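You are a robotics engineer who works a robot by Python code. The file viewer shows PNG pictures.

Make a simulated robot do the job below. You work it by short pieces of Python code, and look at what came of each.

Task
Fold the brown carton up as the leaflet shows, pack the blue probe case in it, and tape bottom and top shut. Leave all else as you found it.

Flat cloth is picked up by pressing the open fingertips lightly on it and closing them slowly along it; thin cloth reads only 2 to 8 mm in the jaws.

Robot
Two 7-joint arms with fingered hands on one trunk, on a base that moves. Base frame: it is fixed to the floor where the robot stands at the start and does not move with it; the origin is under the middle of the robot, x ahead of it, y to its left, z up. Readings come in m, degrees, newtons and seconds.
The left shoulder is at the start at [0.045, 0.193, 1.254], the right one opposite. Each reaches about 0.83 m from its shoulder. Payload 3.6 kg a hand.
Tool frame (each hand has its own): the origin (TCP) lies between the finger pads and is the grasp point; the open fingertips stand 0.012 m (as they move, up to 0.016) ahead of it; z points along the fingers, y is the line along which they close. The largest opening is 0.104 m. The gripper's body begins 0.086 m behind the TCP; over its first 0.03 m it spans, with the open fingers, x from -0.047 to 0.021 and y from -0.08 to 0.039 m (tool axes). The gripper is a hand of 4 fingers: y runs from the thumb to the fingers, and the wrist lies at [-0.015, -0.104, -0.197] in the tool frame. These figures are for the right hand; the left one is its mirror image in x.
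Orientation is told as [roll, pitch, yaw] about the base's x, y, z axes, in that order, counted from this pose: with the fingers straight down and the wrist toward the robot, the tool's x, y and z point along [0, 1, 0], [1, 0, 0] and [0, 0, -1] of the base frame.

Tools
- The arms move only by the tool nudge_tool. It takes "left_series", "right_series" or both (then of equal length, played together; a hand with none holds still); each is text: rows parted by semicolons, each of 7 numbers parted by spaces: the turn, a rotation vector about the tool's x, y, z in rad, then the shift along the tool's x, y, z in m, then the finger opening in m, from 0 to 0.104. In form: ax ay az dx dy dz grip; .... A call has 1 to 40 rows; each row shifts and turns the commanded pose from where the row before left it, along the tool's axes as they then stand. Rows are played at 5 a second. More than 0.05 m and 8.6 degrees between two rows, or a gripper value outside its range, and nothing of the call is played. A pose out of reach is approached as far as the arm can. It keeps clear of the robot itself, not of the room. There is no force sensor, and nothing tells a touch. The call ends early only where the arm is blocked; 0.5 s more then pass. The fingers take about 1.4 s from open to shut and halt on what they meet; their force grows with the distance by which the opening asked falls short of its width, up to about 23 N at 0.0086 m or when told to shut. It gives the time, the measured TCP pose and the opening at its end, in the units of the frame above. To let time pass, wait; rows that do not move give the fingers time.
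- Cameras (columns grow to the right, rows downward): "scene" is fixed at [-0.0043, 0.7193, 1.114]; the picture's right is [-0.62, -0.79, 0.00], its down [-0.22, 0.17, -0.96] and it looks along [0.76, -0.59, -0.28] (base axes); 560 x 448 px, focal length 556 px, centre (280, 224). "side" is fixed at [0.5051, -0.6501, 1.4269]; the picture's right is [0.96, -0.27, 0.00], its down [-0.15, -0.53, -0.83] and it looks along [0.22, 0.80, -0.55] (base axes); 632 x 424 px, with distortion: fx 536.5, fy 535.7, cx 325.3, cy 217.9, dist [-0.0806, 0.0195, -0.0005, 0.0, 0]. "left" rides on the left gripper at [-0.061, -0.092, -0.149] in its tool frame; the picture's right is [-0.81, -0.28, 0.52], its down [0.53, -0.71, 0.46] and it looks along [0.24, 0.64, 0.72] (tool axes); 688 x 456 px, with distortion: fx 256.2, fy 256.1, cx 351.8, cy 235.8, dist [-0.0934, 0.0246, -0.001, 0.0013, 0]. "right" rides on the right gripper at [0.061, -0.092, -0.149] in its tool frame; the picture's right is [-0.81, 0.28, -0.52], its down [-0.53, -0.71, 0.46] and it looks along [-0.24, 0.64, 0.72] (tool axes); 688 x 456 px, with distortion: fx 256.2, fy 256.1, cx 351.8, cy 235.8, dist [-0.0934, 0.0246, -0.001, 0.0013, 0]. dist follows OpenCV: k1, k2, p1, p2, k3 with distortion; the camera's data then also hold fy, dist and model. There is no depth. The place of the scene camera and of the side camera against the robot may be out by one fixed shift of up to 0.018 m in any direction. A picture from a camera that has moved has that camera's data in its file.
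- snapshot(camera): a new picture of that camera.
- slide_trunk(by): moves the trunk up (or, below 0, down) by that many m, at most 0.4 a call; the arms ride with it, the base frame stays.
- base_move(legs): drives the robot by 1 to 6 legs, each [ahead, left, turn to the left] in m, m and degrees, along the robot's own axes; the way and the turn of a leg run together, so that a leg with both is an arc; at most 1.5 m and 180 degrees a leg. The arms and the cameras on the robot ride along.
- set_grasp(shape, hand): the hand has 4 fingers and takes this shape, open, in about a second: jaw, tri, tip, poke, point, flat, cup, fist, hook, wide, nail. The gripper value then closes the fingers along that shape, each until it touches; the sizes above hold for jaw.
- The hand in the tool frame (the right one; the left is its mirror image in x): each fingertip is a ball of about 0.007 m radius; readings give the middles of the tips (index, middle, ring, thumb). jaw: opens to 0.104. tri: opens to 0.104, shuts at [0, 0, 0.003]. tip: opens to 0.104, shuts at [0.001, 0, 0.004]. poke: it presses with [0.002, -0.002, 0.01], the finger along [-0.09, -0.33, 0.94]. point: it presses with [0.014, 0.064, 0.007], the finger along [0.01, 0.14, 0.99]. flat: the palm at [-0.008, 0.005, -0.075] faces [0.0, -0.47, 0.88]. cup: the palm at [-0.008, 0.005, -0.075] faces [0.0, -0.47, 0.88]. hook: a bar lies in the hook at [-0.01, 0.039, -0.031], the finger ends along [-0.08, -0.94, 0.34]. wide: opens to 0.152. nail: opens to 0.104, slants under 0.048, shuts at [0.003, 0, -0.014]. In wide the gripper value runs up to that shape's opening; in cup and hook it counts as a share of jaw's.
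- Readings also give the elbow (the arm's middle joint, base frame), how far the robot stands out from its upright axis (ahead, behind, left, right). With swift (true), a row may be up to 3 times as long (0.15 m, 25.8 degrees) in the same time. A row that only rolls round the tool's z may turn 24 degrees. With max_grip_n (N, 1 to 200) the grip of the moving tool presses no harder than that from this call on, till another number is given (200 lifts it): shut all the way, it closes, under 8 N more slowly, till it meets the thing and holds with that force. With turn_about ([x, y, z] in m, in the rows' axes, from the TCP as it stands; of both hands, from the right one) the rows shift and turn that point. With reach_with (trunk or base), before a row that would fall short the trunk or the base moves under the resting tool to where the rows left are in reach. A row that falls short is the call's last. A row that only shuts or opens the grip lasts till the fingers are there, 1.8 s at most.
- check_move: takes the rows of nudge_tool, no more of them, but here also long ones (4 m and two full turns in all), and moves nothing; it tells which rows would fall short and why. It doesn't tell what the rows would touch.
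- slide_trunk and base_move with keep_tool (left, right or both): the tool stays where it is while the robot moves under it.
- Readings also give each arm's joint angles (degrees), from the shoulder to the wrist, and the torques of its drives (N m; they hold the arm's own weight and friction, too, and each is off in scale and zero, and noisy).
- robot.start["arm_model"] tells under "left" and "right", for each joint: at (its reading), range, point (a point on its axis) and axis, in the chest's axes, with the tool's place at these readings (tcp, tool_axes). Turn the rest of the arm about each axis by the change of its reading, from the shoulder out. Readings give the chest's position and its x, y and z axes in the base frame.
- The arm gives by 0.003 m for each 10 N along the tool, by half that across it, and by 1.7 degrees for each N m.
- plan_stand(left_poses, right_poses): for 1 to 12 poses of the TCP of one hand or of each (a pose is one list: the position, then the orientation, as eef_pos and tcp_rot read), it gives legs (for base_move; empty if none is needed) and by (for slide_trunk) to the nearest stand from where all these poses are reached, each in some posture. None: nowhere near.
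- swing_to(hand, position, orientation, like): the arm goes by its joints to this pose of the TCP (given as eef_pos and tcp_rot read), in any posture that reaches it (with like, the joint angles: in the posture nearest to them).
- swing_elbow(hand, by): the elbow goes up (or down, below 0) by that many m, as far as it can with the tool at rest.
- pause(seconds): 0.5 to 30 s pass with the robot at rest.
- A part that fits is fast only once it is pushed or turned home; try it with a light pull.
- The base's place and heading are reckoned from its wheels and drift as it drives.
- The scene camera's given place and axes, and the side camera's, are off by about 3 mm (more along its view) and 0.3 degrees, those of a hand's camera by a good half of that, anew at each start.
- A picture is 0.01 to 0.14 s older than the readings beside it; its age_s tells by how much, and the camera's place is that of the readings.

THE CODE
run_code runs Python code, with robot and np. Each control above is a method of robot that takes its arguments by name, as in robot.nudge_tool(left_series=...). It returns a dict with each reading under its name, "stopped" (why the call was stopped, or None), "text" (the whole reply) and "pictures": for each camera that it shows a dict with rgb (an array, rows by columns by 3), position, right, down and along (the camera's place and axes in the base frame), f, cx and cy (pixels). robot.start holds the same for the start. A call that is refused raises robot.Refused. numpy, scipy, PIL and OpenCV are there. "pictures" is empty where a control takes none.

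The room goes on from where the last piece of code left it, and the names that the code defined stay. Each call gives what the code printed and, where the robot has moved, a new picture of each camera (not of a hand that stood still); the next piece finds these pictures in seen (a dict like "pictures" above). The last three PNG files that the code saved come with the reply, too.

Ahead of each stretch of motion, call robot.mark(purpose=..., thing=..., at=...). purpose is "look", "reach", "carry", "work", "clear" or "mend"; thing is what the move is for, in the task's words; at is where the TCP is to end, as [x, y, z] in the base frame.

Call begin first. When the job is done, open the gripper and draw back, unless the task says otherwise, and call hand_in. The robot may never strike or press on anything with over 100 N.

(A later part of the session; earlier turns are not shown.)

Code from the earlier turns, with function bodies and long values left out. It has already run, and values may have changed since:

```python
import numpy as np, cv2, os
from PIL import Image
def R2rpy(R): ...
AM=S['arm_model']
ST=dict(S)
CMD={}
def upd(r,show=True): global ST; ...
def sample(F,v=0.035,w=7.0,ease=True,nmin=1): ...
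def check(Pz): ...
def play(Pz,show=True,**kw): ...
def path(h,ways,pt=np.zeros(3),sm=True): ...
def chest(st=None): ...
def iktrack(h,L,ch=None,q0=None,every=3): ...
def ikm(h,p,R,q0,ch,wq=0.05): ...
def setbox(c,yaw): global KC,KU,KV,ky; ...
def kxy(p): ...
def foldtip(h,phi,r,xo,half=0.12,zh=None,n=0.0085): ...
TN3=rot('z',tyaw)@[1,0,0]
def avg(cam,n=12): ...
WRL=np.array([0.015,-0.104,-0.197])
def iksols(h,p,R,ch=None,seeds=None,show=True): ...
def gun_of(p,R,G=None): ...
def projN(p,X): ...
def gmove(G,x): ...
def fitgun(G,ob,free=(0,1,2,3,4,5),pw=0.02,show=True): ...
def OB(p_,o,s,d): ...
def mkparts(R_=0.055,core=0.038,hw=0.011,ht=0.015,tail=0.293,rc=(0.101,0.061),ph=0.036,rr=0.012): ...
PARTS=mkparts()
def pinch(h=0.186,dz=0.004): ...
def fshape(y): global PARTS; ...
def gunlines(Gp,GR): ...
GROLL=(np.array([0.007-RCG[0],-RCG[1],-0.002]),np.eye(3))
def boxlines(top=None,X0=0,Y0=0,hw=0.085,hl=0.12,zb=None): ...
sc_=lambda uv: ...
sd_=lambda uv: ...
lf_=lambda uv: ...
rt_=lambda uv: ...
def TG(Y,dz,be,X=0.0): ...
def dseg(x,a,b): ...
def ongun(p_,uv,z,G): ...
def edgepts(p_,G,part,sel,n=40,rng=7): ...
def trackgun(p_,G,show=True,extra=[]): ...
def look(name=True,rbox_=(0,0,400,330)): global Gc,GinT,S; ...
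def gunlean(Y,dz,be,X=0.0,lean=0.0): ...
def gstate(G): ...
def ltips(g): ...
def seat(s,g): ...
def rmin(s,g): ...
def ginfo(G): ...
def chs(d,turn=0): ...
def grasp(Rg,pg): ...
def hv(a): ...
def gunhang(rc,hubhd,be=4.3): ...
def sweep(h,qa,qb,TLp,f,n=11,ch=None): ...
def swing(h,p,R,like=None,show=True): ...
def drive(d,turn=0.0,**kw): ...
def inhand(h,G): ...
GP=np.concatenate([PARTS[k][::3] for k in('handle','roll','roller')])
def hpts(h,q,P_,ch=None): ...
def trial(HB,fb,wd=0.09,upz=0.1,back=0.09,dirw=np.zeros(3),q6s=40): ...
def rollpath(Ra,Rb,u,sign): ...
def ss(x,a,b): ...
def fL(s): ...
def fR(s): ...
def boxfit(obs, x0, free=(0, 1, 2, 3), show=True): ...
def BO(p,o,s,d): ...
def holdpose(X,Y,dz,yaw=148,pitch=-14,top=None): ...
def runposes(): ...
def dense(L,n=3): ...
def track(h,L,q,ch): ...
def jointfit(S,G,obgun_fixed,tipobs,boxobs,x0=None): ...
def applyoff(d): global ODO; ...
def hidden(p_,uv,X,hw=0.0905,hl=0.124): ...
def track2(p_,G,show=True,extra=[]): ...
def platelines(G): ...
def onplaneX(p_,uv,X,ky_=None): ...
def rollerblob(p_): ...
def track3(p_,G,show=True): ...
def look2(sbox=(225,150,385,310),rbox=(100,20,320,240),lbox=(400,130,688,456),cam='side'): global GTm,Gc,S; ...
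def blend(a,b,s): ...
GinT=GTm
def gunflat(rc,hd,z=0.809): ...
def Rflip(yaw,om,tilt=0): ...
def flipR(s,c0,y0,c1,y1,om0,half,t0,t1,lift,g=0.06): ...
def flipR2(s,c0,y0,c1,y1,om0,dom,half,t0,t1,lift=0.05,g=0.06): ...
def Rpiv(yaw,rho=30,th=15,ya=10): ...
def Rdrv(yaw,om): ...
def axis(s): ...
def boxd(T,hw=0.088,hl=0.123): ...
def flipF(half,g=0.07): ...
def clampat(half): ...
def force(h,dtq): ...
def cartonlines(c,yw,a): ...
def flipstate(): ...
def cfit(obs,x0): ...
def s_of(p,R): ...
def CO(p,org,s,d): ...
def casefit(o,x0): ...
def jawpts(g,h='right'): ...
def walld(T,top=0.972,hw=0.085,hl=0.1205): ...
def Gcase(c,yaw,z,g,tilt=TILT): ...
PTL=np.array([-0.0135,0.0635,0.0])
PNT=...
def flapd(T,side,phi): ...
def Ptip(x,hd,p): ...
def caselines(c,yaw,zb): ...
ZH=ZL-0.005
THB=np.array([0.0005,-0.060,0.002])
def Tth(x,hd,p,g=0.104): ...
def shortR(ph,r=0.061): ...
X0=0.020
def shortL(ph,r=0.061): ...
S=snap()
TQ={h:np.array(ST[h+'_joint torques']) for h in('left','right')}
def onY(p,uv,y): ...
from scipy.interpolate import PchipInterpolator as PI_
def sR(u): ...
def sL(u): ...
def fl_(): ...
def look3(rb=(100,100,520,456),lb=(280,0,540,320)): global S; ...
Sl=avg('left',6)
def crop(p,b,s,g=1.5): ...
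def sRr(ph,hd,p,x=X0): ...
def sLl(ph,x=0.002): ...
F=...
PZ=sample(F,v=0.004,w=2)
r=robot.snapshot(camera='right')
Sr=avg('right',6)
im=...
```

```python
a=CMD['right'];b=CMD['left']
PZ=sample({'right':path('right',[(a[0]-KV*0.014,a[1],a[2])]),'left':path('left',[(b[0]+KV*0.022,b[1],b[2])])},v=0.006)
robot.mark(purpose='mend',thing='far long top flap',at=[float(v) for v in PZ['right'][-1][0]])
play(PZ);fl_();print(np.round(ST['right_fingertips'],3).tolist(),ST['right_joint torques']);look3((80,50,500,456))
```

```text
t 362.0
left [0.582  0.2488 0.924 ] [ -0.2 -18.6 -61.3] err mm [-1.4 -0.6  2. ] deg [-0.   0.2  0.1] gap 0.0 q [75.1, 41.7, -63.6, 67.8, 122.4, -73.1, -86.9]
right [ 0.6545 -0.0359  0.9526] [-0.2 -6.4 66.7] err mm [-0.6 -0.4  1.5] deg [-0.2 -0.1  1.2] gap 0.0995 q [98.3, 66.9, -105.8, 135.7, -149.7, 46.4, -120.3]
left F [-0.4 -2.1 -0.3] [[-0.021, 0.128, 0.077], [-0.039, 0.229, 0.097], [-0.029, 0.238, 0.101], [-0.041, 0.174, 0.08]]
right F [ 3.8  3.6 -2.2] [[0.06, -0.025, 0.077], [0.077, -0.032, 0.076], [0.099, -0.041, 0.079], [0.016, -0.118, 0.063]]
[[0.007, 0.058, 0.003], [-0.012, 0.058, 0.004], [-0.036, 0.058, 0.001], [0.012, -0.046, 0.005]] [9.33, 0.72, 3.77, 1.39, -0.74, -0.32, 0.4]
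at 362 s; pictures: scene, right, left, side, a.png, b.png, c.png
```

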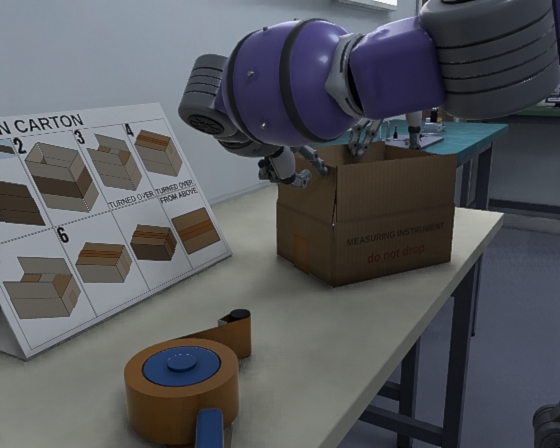

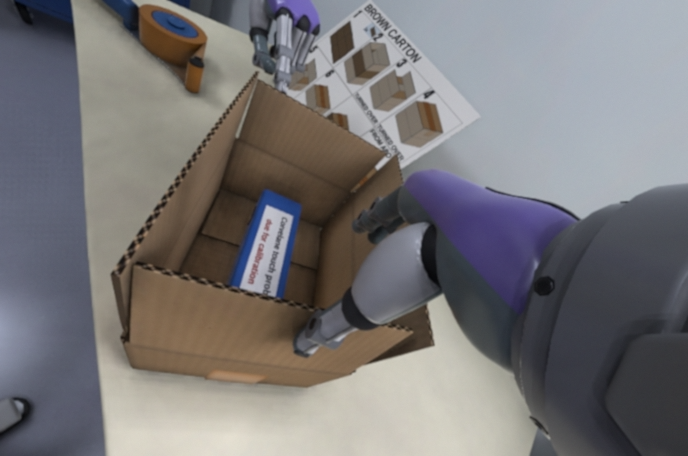

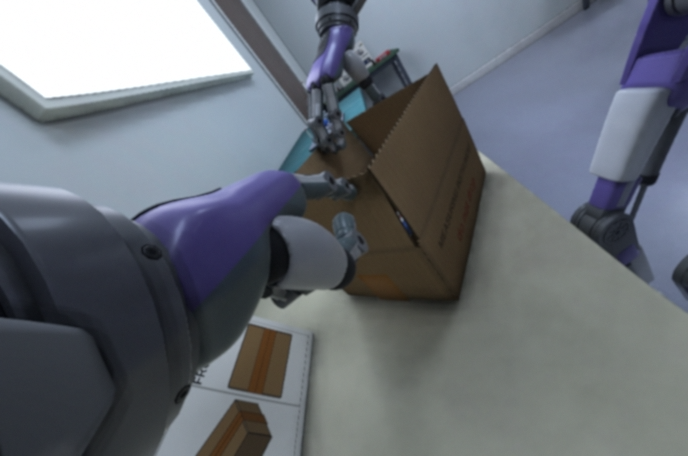

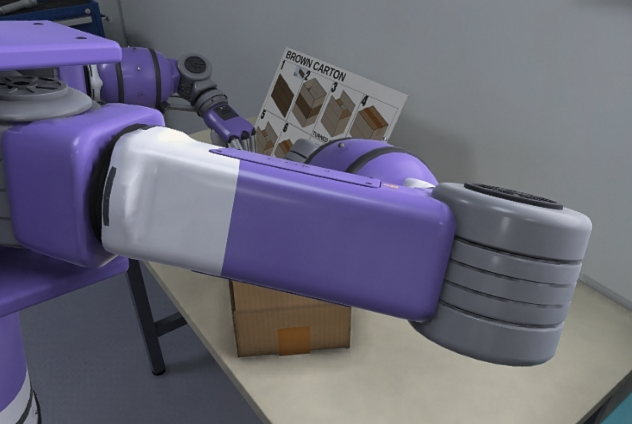

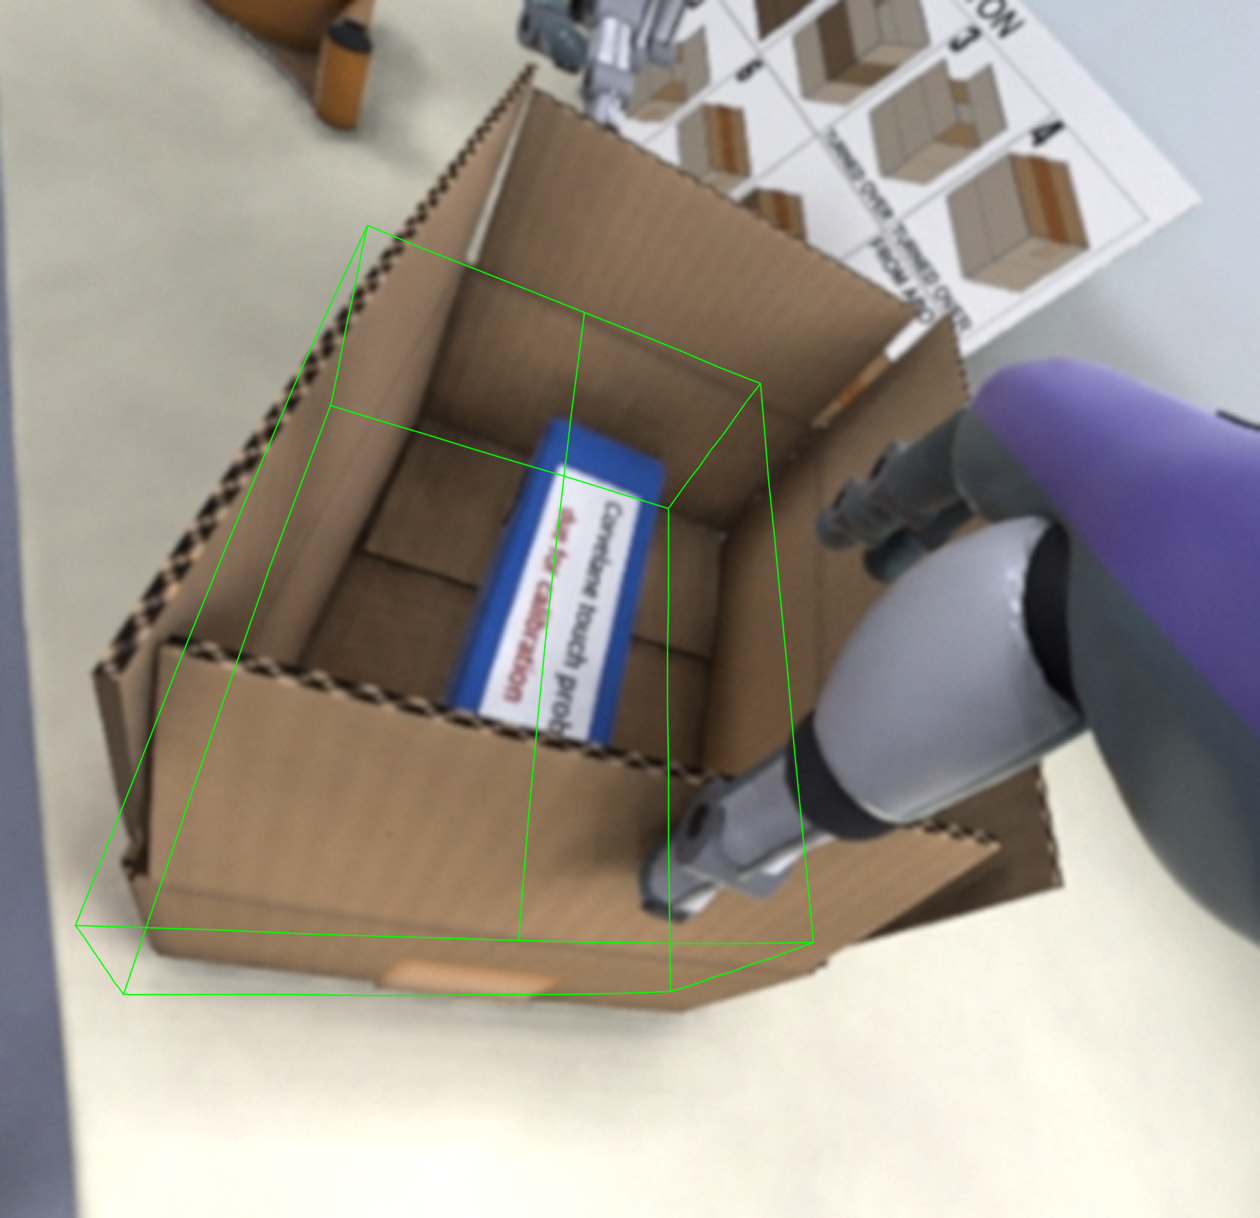

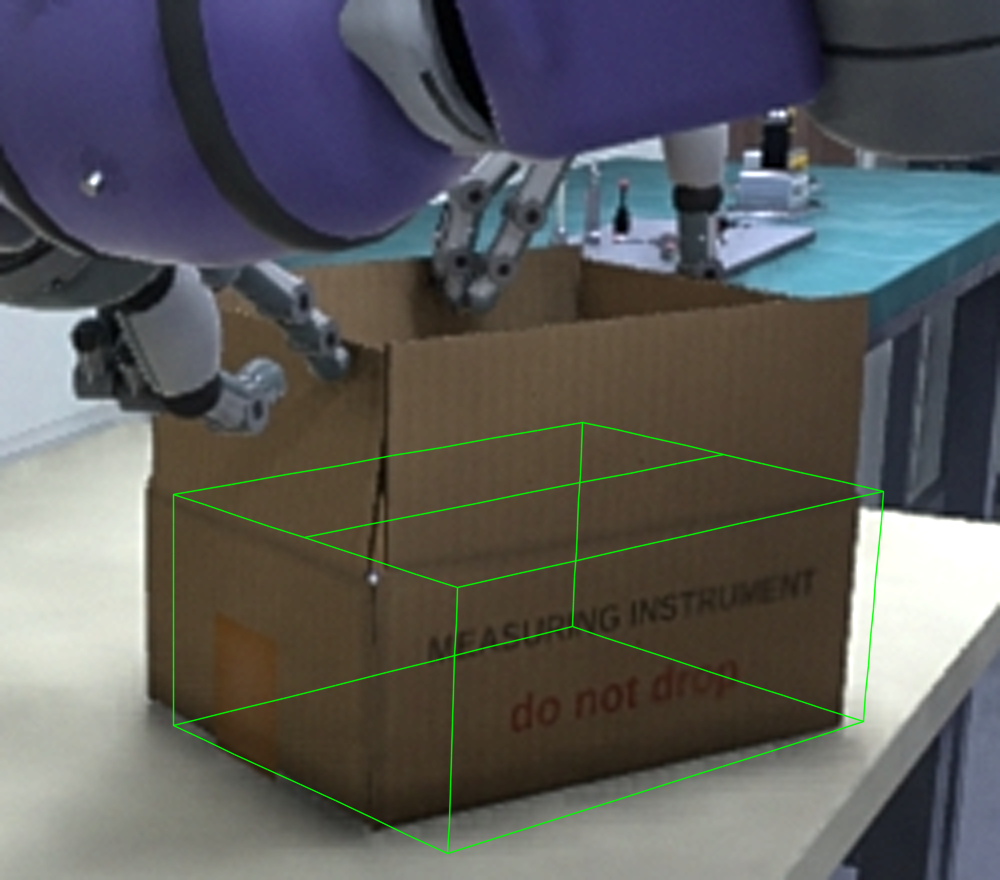

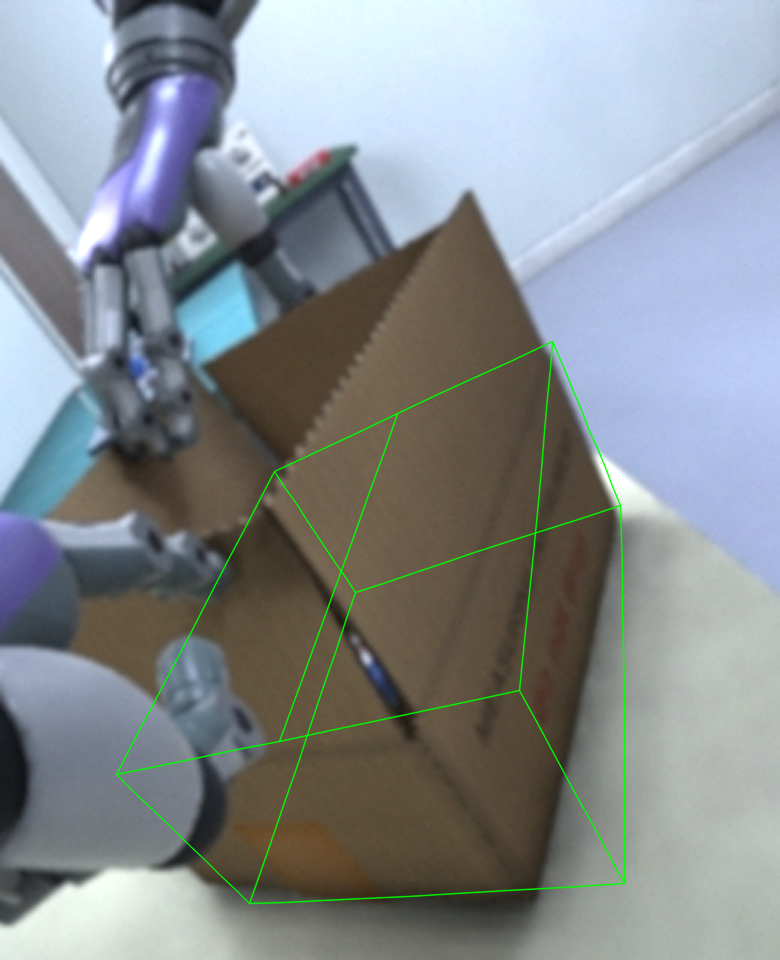

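```python
obs=BO(S['scene'],(240,80),4,{(-1,1,-.103):(372,830),(1,1,-.103):(150,698),(-1,-1,-.103):(841,728),(-1,1,0):(373,577),(1,1,0):(148,483),(-1,-1,0):(858,497)})+BO(S['side'],(0,0),1,{(-1,-1,-.103):(237,357),(1,-1,-.103):(349,347)})
obsH=BO(S['left'],(280,0),3,{(-1,1,-.103):(535,899),(-1,-1,-.103):(618,518),(1,1,-.103):(207,885),(-1,1,0):(415,728)})+BO(S['right'],(80,50),3,{(-1,-1,-.103):(157,953),(1,-1,-.103):(684,1009),(-1,1,0):(470,265),(1,1,0):(815,425)})
x=boxfit(obs,[0.63,0.05,-8,0.886,0.0865,0.122],(0,1,2,3));x2=boxfit(obsH,x,(0,1,2,3));x3=boxfit(obs+obsH,x,(0,1,2,3))
setbox(x3[:2],x3[2]);fl_();print(np.round(ST['left_fingertips'],4).tolist())
for h,P_ in(('left',PTL),('right',THB)): print(h,np.round(kxy(CMD[h][0]+CMD[h][1]@P_)-[0,0,ZH],4),R2rpy(CMD[h][1])[2]-ky)
```

```text
box [ 0.6279  0.0491 -8.1189  0.8863  0.0865  0.122 ] res [-0.7  1.3 -0.2  1.5 -0.5 -0.3  0.7 -0.6  0.  -1.1  0.2 -0.6  0.6 -0.2 -0.8  0.9]
box [ 0.6309  0.0449 -7.7952  0.8844  0.0865  0.122 ] res [-0.7  2.4 -2.8 -0.3  0.8  0.6 -0.7  0.6  0.1  2.2 -1.   3.2 -4.3 -5.4  0.6 -1.1]
box [ 0.6302  0.0465 -7.9121  0.8855  0.0865  0.122 ] res [-0.1  1.   0.2  1.4 -0.8 -0.6  1.3 -0.7  0.4 -1.  -0.1 -0.7  2.6  1.3  1.3  2.1 -0.7  3.1 -2.4 -0.4  0.4  0.9 -1.   1.1 -0.6 -0.1 -1.5  1.8 -4.3 -7.1  0.6
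 -2.4]
left F [-0.4 -2.1 -0.3] [[-0.053, 0.123, 0.077], [-0.082, 0.22, 0.097], [-0.073, 0.231, 0.101], [-0.078, 0.166, 0.08]]
right F [ 3.8  3.6 -2.2] [[0.044, -0.02, 0.077], [0.063, -0.025, 0.076], [0.086, -0.032, 0.079], [0.012, -0.118, 0.063]]
[[-0.0239, 0.0775, -0.0084], [0.0103, -0.0072, -0.0579], [0.0242, -0.009, -0.0623], [-0.018, 0.0311, -0.0268]]
left [-0.0495  0.1382  0.0631] -53.56402758234925
right [ 0.0185 -0.1346  0.0631] 73.43597241765076
at 362 s; pictures: none, as the robot has not moved
```

```python
uR=[0,1,2,3,4,5,6,7]
tabR=PI_(uR,np.array([[0,-0.0056,73.4,-6.5,0.0185],[8,0,74,-7,0.02],[18,0,77,-9,0.02],[32,0,85,-13,0.02],[50,0,90,-14,0.02],[72,0,90,-11,0.02],[92,0,90,-5,0.02],[109,0,90,0,0.02]]))
tabL=PI_(uR,np.array([[0,0.009,-0.0495,-53.6],[7,0,-0.024,-57],[20,0,-0.016,-59],[38,0,-0.016,-60],[60,0,-0.016,-60],[80,0,-0.016,-60],[96,0,-0.016,-60],[106,0,-0.016,-60]]))
def sR(u):
    ph,dy,hd,p,x=tabR(u);return Tth(foldtip('right',ph,0.0625,x,half=0.1205)+KV*dy,hd,p)
def sL(u):
    ph,dy,x,hd=tabL(u);return Ptip(foldtip('left',ph,0.0625,x,half=0.1205)+KV*dy,hd,-18.7+18.7*ph/105)
print(np.round(sR(0)[0]-CMD['right'][0],4),np.round(sL(0)[0]-CMD['left'][0],4))
for u in np.arange(0,7.1,1):
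    p,R,g=sR(u);T=p+jawpts(g)@R.T;pl,Rl,_=sL(u);TL=pl+PNT@Rl.T
    print(u,'left',flapd(T,'l',tabL(u)[0]),'far',flapd(T,'f',0),'Lnear',flapd(TL,'n',2)[0])
F1=sample({'right':lambda s:sR(4*s),'left':lambda s:sL(4*s)},v=0.012,w=5)
F2_=sample({'right':lambda s:sR(4+3*s),'left':lambda s:sL(4+3*s)},v=0.013,w=5)
check({h:F1[h]+F2_[h] for h in F1});iktrack('left',F1['left']+F2_['left'],every=6)
robot.mark(purpose='work',thing='short top flaps of the carton',at=[float(v) for v in sR(7)[0]])
play(F1);fl_();print(np.round(ST['left_fingertips'][0],3),np.round(ST['right_fingertips'],3).tolist());look3((80,50,500,456))
```

```text
[-0.     -0.     -0.0006] [-0.     -0.0002 -0.0006]
0.0 left (0.128, 4) far (-0.003, 2) Lnear 0.029
1.0 left (0.104, 4) far (-0.003, 2) Lnear 0.037
2.0 left (0.076, 0) far (0.002, 2) Lnear 0.038
3.0 left (0.039, 0) far (0.018, 2) Lnear 0.028
4.0 left (0.022, 1) far (0.024, 5) Lnear 0.019
5.0 left (0.027, 1) far (0.02, 5) Lnear 0.02
6.0 left (0.012, 0) far (0.016, 7) Lnear 0.021
7.0 left (-0.006, 0) far (0.016, 13) Lnear 0.022
17 rows; check: every row is in reach
left fingertips at the last pose, as now bent (base frame): [[0.615, 0.088, 0.879], [0.616, 0.179, 0.929], [0.629, 0.186, 0.934], [0.604, 0.133, 0.898]]
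right fingertips at the last pose, as now bent (base frame): [[0.652, 0.103, 0.866], [0.67, 0.102, 0.865], [0.695, 0.097, 0.868], [0.632, 0.0, 0.864]]
left 0 [ 75.  40. -64.  66. 122. -74. -88.] err 0.0 elbow [0.26 0.31 1.12] wrist [0.53 0.4  1.08]
left 6 [ 80.  34. -70.  70. 114. -72. -80.] err 0.0 elbow [0.29 0.3  1.13] wrist [0.58 0.33 1.09]
left 12 [ 80.  33. -75.  77. 105. -66. -72.] err 0.0 elbow [0.3  0.29 1.13] wrist [0.58 0.28 1.08]
left 16 [ 80.  32. -77.  76. 102. -65. -70.] err 0.0 elbow [0.3  0.29 1.12] wrist [0.59 0.27 1.07]
t 364.4
left [0.6116 0.1815 0.9117] [ -0.2  -8.2 -68.2] err mm [-1.3 -0.5  2.6] deg [-0.2  0.1 -0.3] gap 0.0 q [79.0, 34.0, -70.2, 74.2, 109.7, -69.9, -75.9]
right [0.6484 0.0231 0.9432] [  0.1 -13.8  82.3] err mm [ 0.7 -0.4  0.8] deg [-0.2  0.1  0.2] gap 0.0984 q [98.4, 59.5, -108.7, 125.6, -150.7, 28.5, -129.1]
left F [ 3.8 -5.2 -3.5] [[-0.017, 0.067, 0.044], [-0.036, 0.15, 0.089], [-0.025, 0.159, 0.093], [-0.039, 0.099, 0.063]]
right F [ 2.1  8.3 -0.9] [[0.014, 0.037, 0.075], [0.033, 0.037, 0.074], [0.048, 0.036, 0.078], [0.022, -0.076, 0.048]]
[-0.014  0.066 -0.002] [[0.007, 0.058, 0.003], [-0.012, 0.058, 0.004], [-0.027, 0.058, 0.0], [-0.0, -0.058, 0.002]]
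at 364 s; pictures: scene, right, left, side, a.png, b.png, c.png
```

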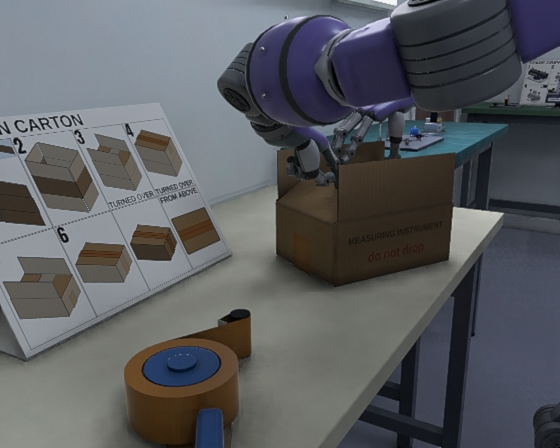

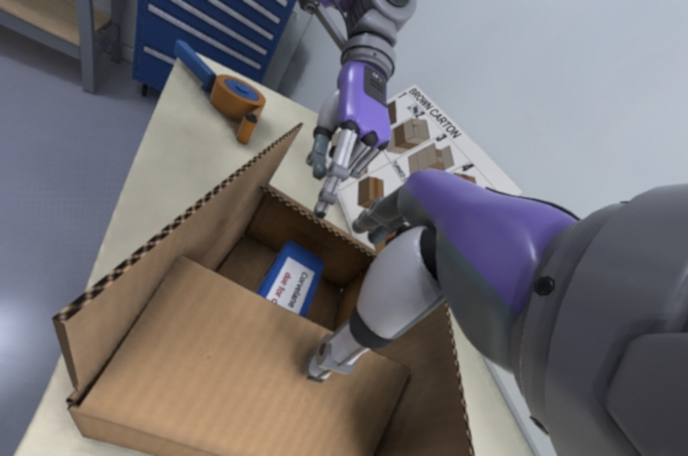

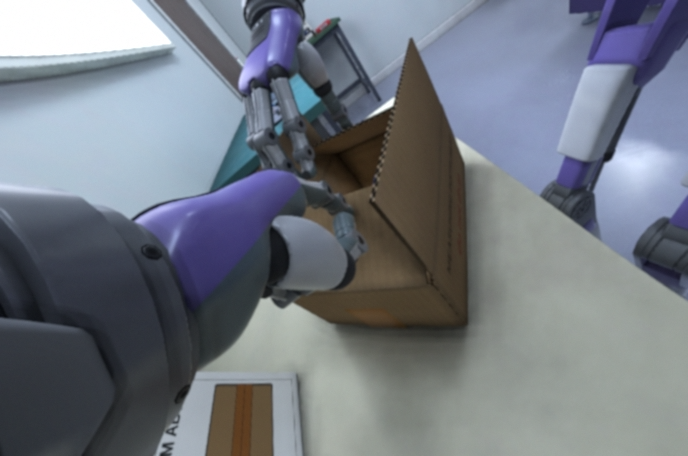

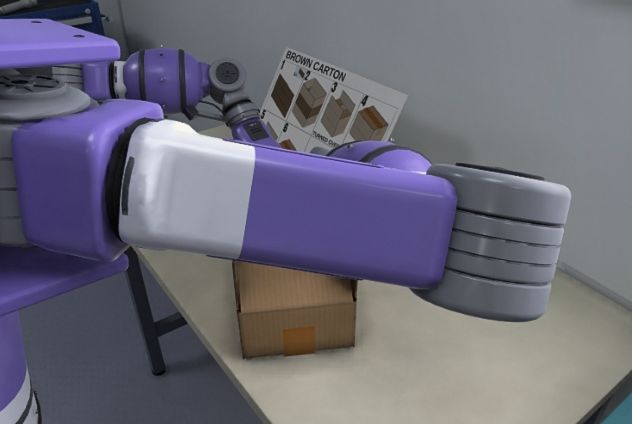

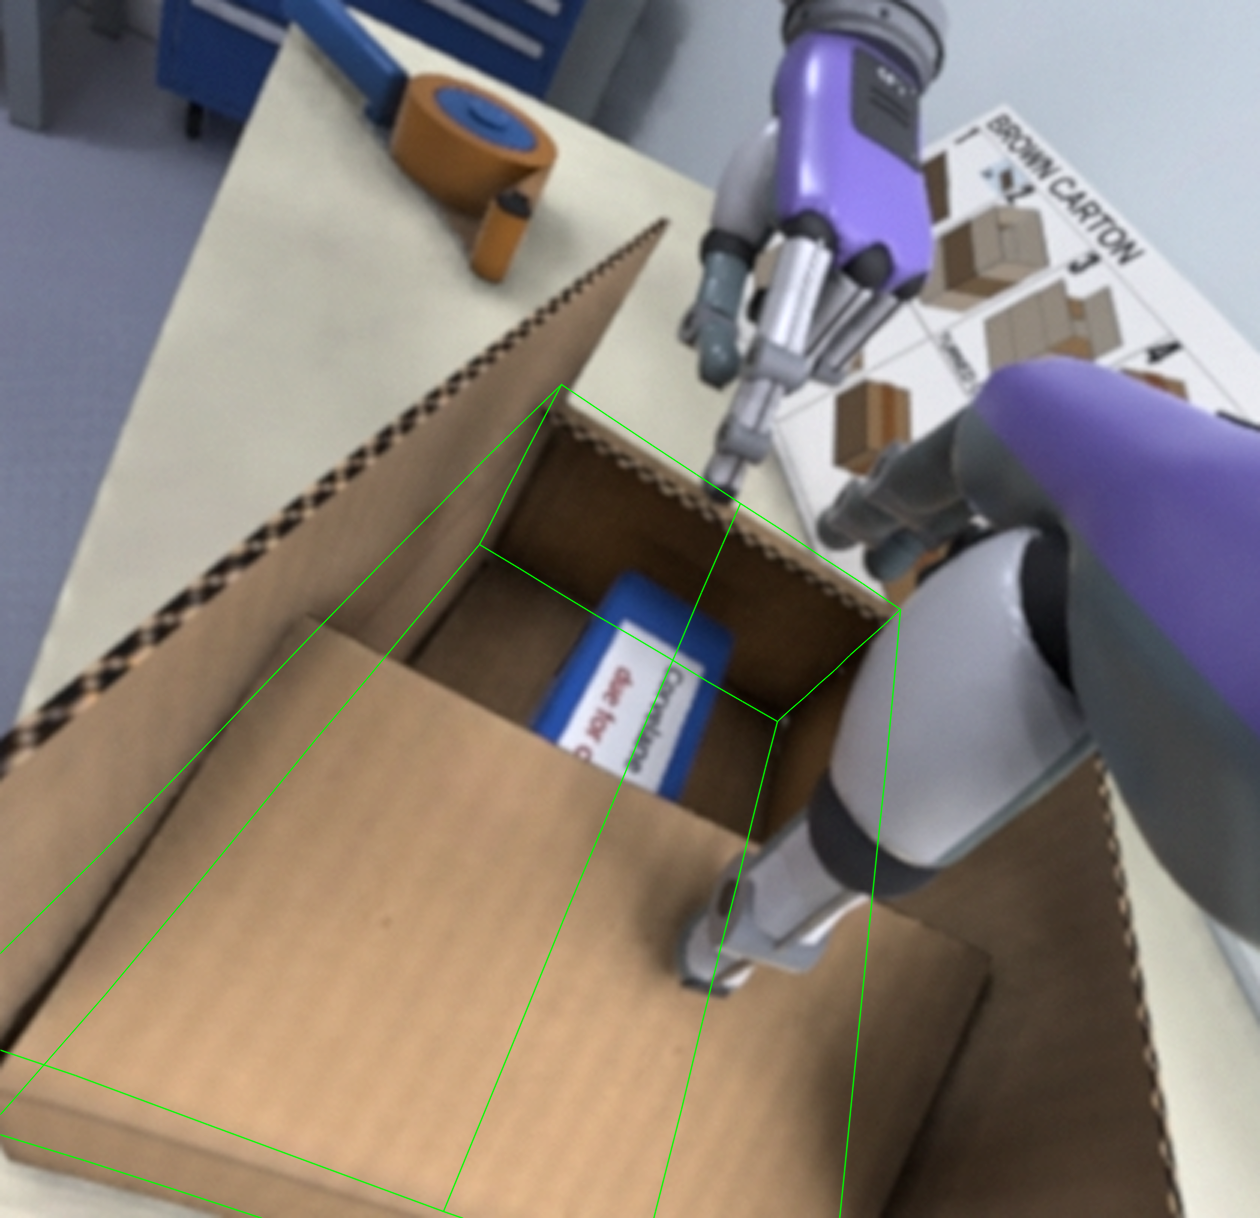

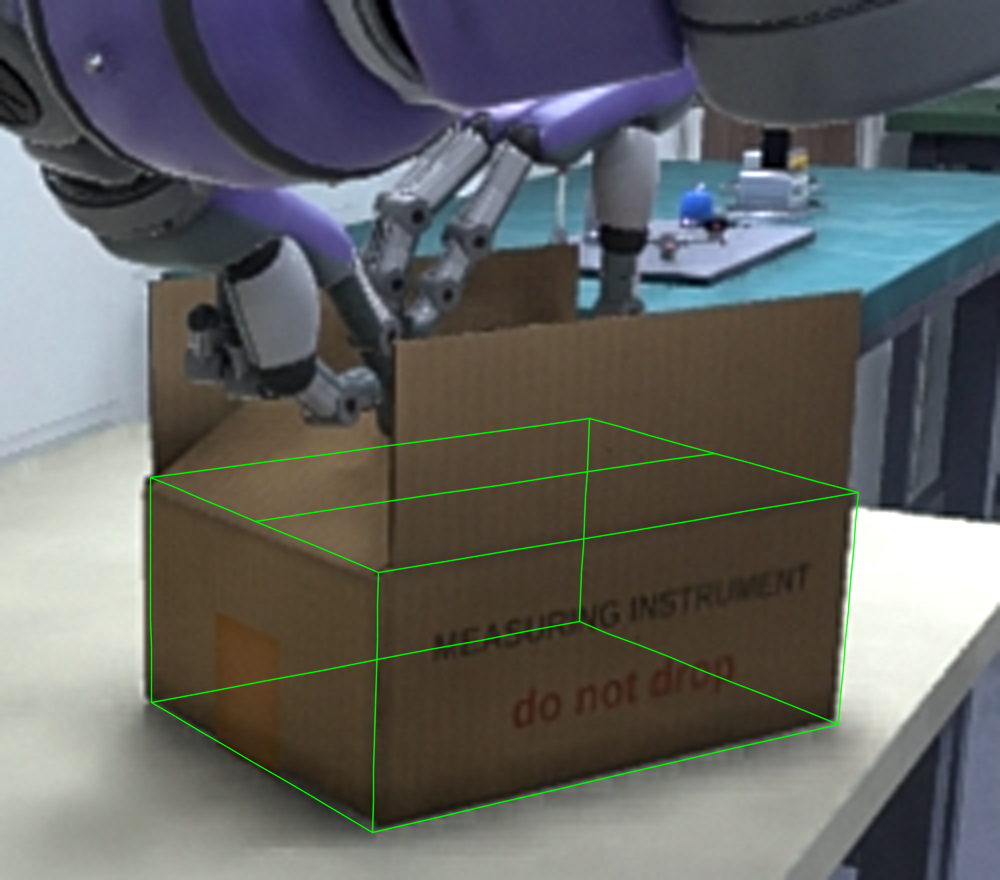

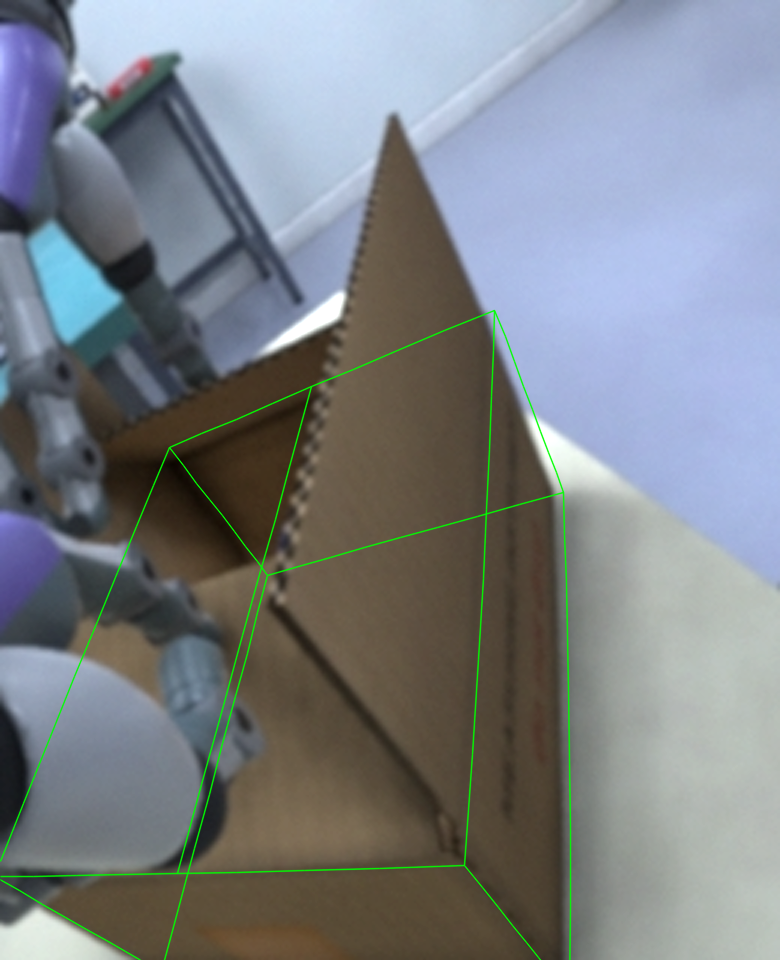

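```python
play(F2_);fl_();print(np.round(ST['left_fingertips'][0],3),np.round(ST['right_fingertips'],3).tolist());look3((60,50,480,456),(260,0,520,400))
```

```text
t 366.5
left [0.6095 0.1683 0.8725] [ -0.3   0.2 -68.1] err mm [-1.5 -1.8  2.1] deg [-0.1  0.3 -0.2] gap 0.0959 q [79.9, 31.7, -77.4, 76.2, 101.8, -65.1, -69.7]
right [0.6492 0.0469 0.8714] [ 0.  -0.6 82.4] err mm [-1.5  1.9  2.4] deg [ 0.6 -0.1  0.3] gap 0.0942 q [100.6, 43.5, -116.2, 111.4, -139.2, 32.3, -132.4]
left F [ 4.1 -1.9 -1.3] [[-0.019, 0.057, -0.007], [-0.032, 0.129, 0.051], [-0.02, 0.138, 0.055], [-0.037, 0.082, 0.02]]
right F [ 4.2  4.8 -3.8] [[0.012, 0.061, -0.01], [0.029, 0.065, -0.011], [0.046, 0.062, -0.007], [0.019, -0.052, -0.01]]
[-0.014  0.062  0.   ] [[0.007, 0.058, 0.003], [-0.011, 0.062, 0.004], [-0.027, 0.058, 0.0], [0.0, -0.056, 0.001]]
at 367 s; pictures: scene, right, left, side, a.png, b.png, c.png
```

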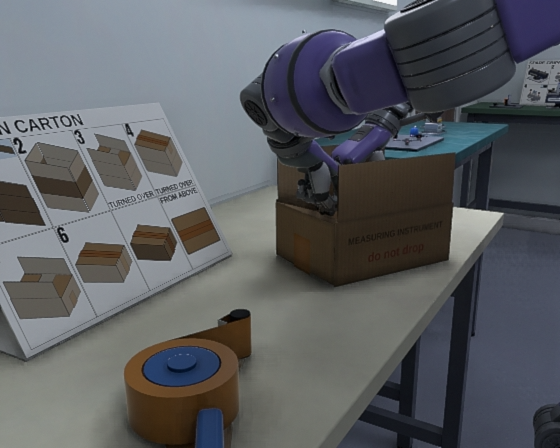

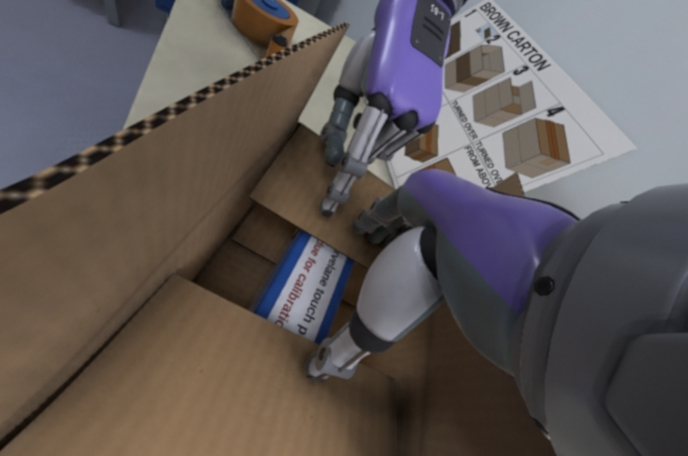

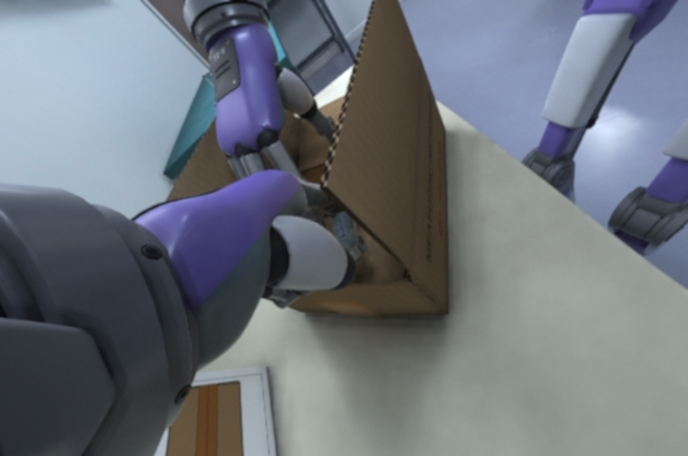

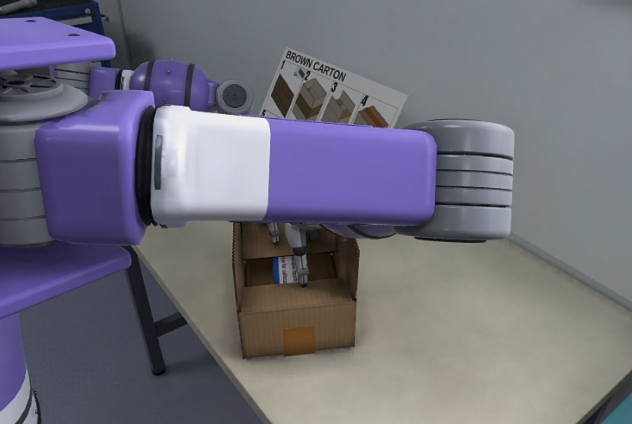

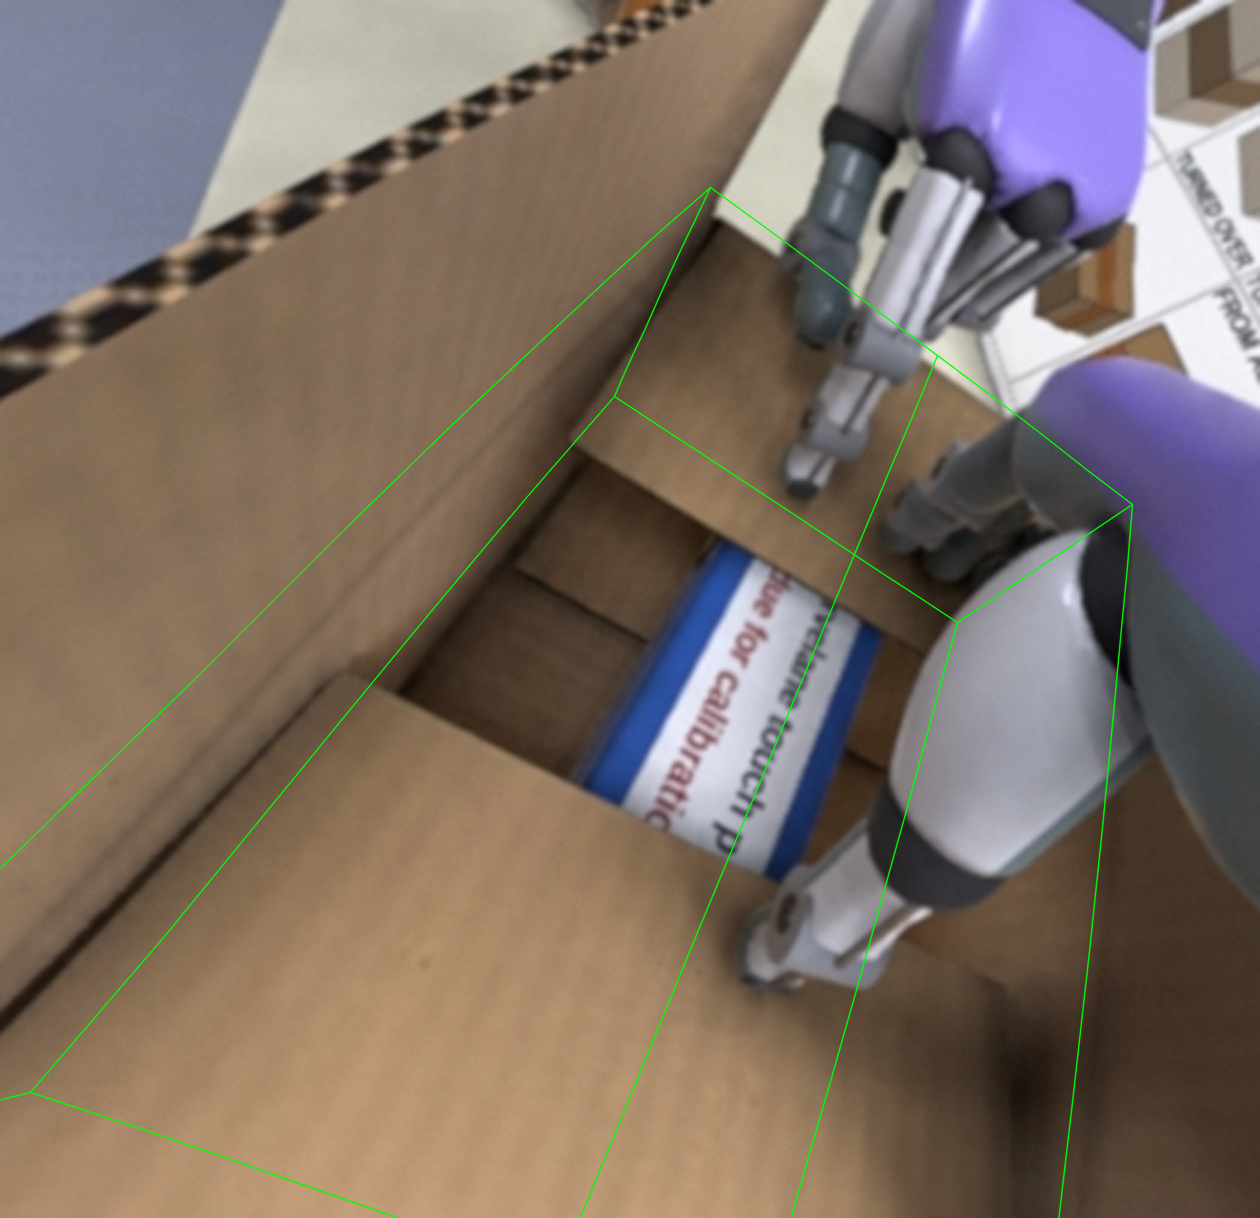

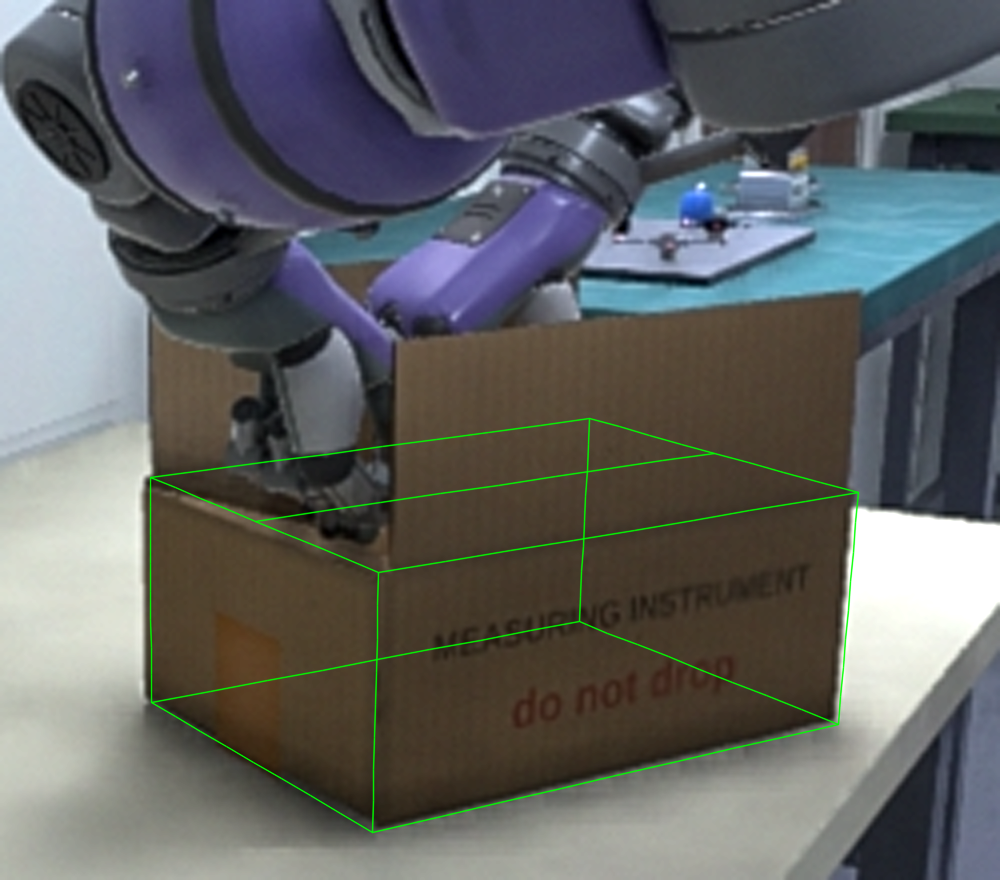

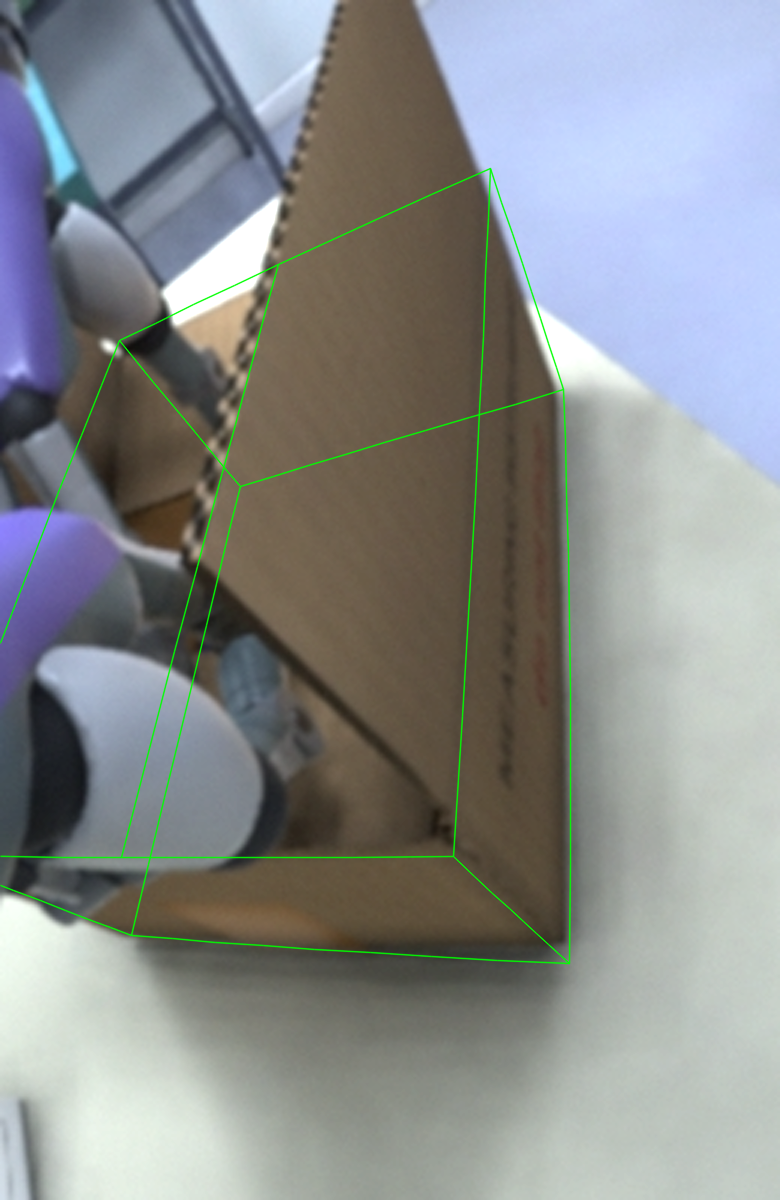

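```python
KCUR=(KC.copy(),ky);GinT_keep=GinT
GinT=(GROLL[0],GROLL[1])
def runT(): return [(-0.146,0.035,12),(-0.15,-0.01,11),(-0.144,-0.05,11),(-0.125,-0.05,11),(-0.129,0.001,11.5),(-0.09,0.008,19.5),(-0.045,0.008,28),(0,0.007,37),(0.045,0.007,45),(0.09,0.007,54),(0.147,0.004,54),(0.125,-0.02,54),(0.125,-0.06,54),(0.125,-0.045,40),(0.15,-0.065,36)]
CAML=np.array([[-0.061,-0.092,-0.149]])
for name,c,yw in(('a',KCUR[0],KCUR[1]),('b',(0.617,0.046),0)):
    setbox(c,yw);RUN=dense(runT(),2);ch=chest()
    q,e,_=ikm('left',*RUN[0][:2],np.array([85,15,-121,121,-60,-58,30.]),ch,wq=0.05)
    Q,em=track('left',RUN,q,ch);print(name,'err',round(em,1),np.round(Q[[0,6,14,20,24,26,28]]).astype(int).tolist())
    sh=ch[0]+ch[1]@np.array(AM['left']['point'][1]);print(' reach',[round(float(np.linalg.norm(p+R@WRL-sh)),3) for p,R,g in RUN[::4]],'camz',min((p+R@CAML[0])[2] for p,R,g in RUN).round(3),'gunz',min((gun_of(p,R)[0]+GP@gun_of(p,R)[1].T)[:,2].min() for p,R,g in RUN).round(3),'gun n',max(((gun_of(p,R)[0]+GP@gun_of(p,R)[1].T)@TN3).max() for p,R,g in RUN).round(3))
    for yaw,pit in((148,-14),(144,-14),(135,-14),(135,-5)):
        p,R,_=holdpose(0.052,0,-0.001,yaw,pit);q,e,pts=ikm('right',p,R,np.array([90,35,-100,75,-100,60,170.]),ch,wq=0.05)
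        print('  hold',yaw,pit,np.round(q).astype(int).tolist(),round(e,1),np.round(pts[3],2),end='');iksols('right',p,R)
setbox(*KCUR);print(np.round(ST['right_joint angles']),{k:v.shape for k,v in PARTS.items()})
```

```text
a err 0.0 [[90, 17, -124, 121, -72, -47, 47], [83, 16, -131, 106, -88, -51, 61], [96, 31, -135, 100, -106, -69, 112], [91, 32, -135, 64, -108, -89, 156], [80, 24, -134, 49, -107, -94, 157], [89, 29, -137, 66, -112, -85, 140], [87, 27, -138, 57, -114, -88, 141]]
 reach [0.345, 0.407, 0.369, 0.399, 0.465, 0.54, 0.569, 0.555] camz 0.82 gunz 0.808 gun n 0.8
  hold 148 -14 [74, 31, -66, 43, -63, 83, 72] 0.2 [ 0.67 -0.26  1.1 ]  wrist [ 0.88  -0.091  1.002] | [69, 28, -51, 43, 104, -88, -106] [72, 30, -59, 43, -68, 85, 73]
  hold 144 -14 [71, 35, -65, 51, -62, 78, 77] 0.1 [ 0.67 -0.29  1.1 ]  wrist [ 0.87  -0.105  1.002] | [66, 32, -49, 51, 105, -84, -101] [69, 34, -60, 51, -66, 80, 78]
  hold 135 -14 [67, 43, -65, 65, -61, 67, 86] 0.1 [ 0.66 -0.34  1.1 ]  wrist [ 0.846 -0.132  1.002] | [58, 39, -47, 65, 106, -74, -91] [65, 43, -62, 65, -63, 68, 87]
  hold 135 -5 [73, 46, -73, 73, -67, 62, 97] 0.1 [ 0.68 -0.34  1.13]  wrist [ 0.833 -0.115  1.037] | [63, 43, -53, 73, 100, -71, -80] [68, 45, -64, 73, -73, 66, 99]
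b err 0.0 [[85, 14, -121, 121, -63, -53, 36], [79, 14, -128, 107, -79, -54, 50], [92, 35, -132, 107, -101, -67, 100], [91, 41, -133, 79, -107, -86, 143], [81, 33, -132, 66, -106, -91, 143], [89, 37, -135, 80, -110, -81, 127], [87, 35, -136, 73, -112, -82, 128]]
 reach [0.346, 0.408, 0.367, 0.38, 0.433, 0.5, 0.534, 0.517] camz 0.82 gunz 0.808 gun n 0.744
  hold 148 -14 [78, 22, -68, 30, -65, 90, 64] 0.4 [ 0.66 -0.21  1.11]  wrist [ 0.883 -0.056  1.002] | [75, 20, -53, 30, 102, -93, -115] [76, 21, -58, 30, -73, 92, 65]
  hold 144 -14 [75, 28, -67, 41, -64, 85, 70] 0.2 [ 0.67 -0.24  1.1 ]  wrist [ 0.876 -0.071  1.002] | [71, 25, -52, 41, 104, -89, -108] [73, 27, -60, 41, -70, 87, 71]
  hold 135 -14 [70, 37, -66, 57, -62, 74, 81] 0.1 [ 0.67 -0.3   1.1 ]  wrist [ 0.855 -0.102  1.002] | [63, 34, -49, 57, 105, -80, -97] [68, 36, -61, 57, -65, 76, 82]
  hold 135 -5 [75, 41, -73, 67, -67, 69, 91] 0.1 [ 0.68 -0.31  1.12]  wrist [ 0.84  -0.086  1.037] | [66, 37, -55, 67, 100, -77, -87] [71, 40, -64, 67, -73, 73, 92]
[ 101.   44. -116.  111. -139.   32. -132.] {'handle': (544, 3), 'roll': (96, 3), 'rolltop': (48, 3), 'rollbot': (48, 3), 'core': (48, 3), 'roller': (96, 3), 'rollertop': (48, 3), 'rollerbot': (48, 3)}
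at 367 s; pictures: none, as the robot has not moved
```

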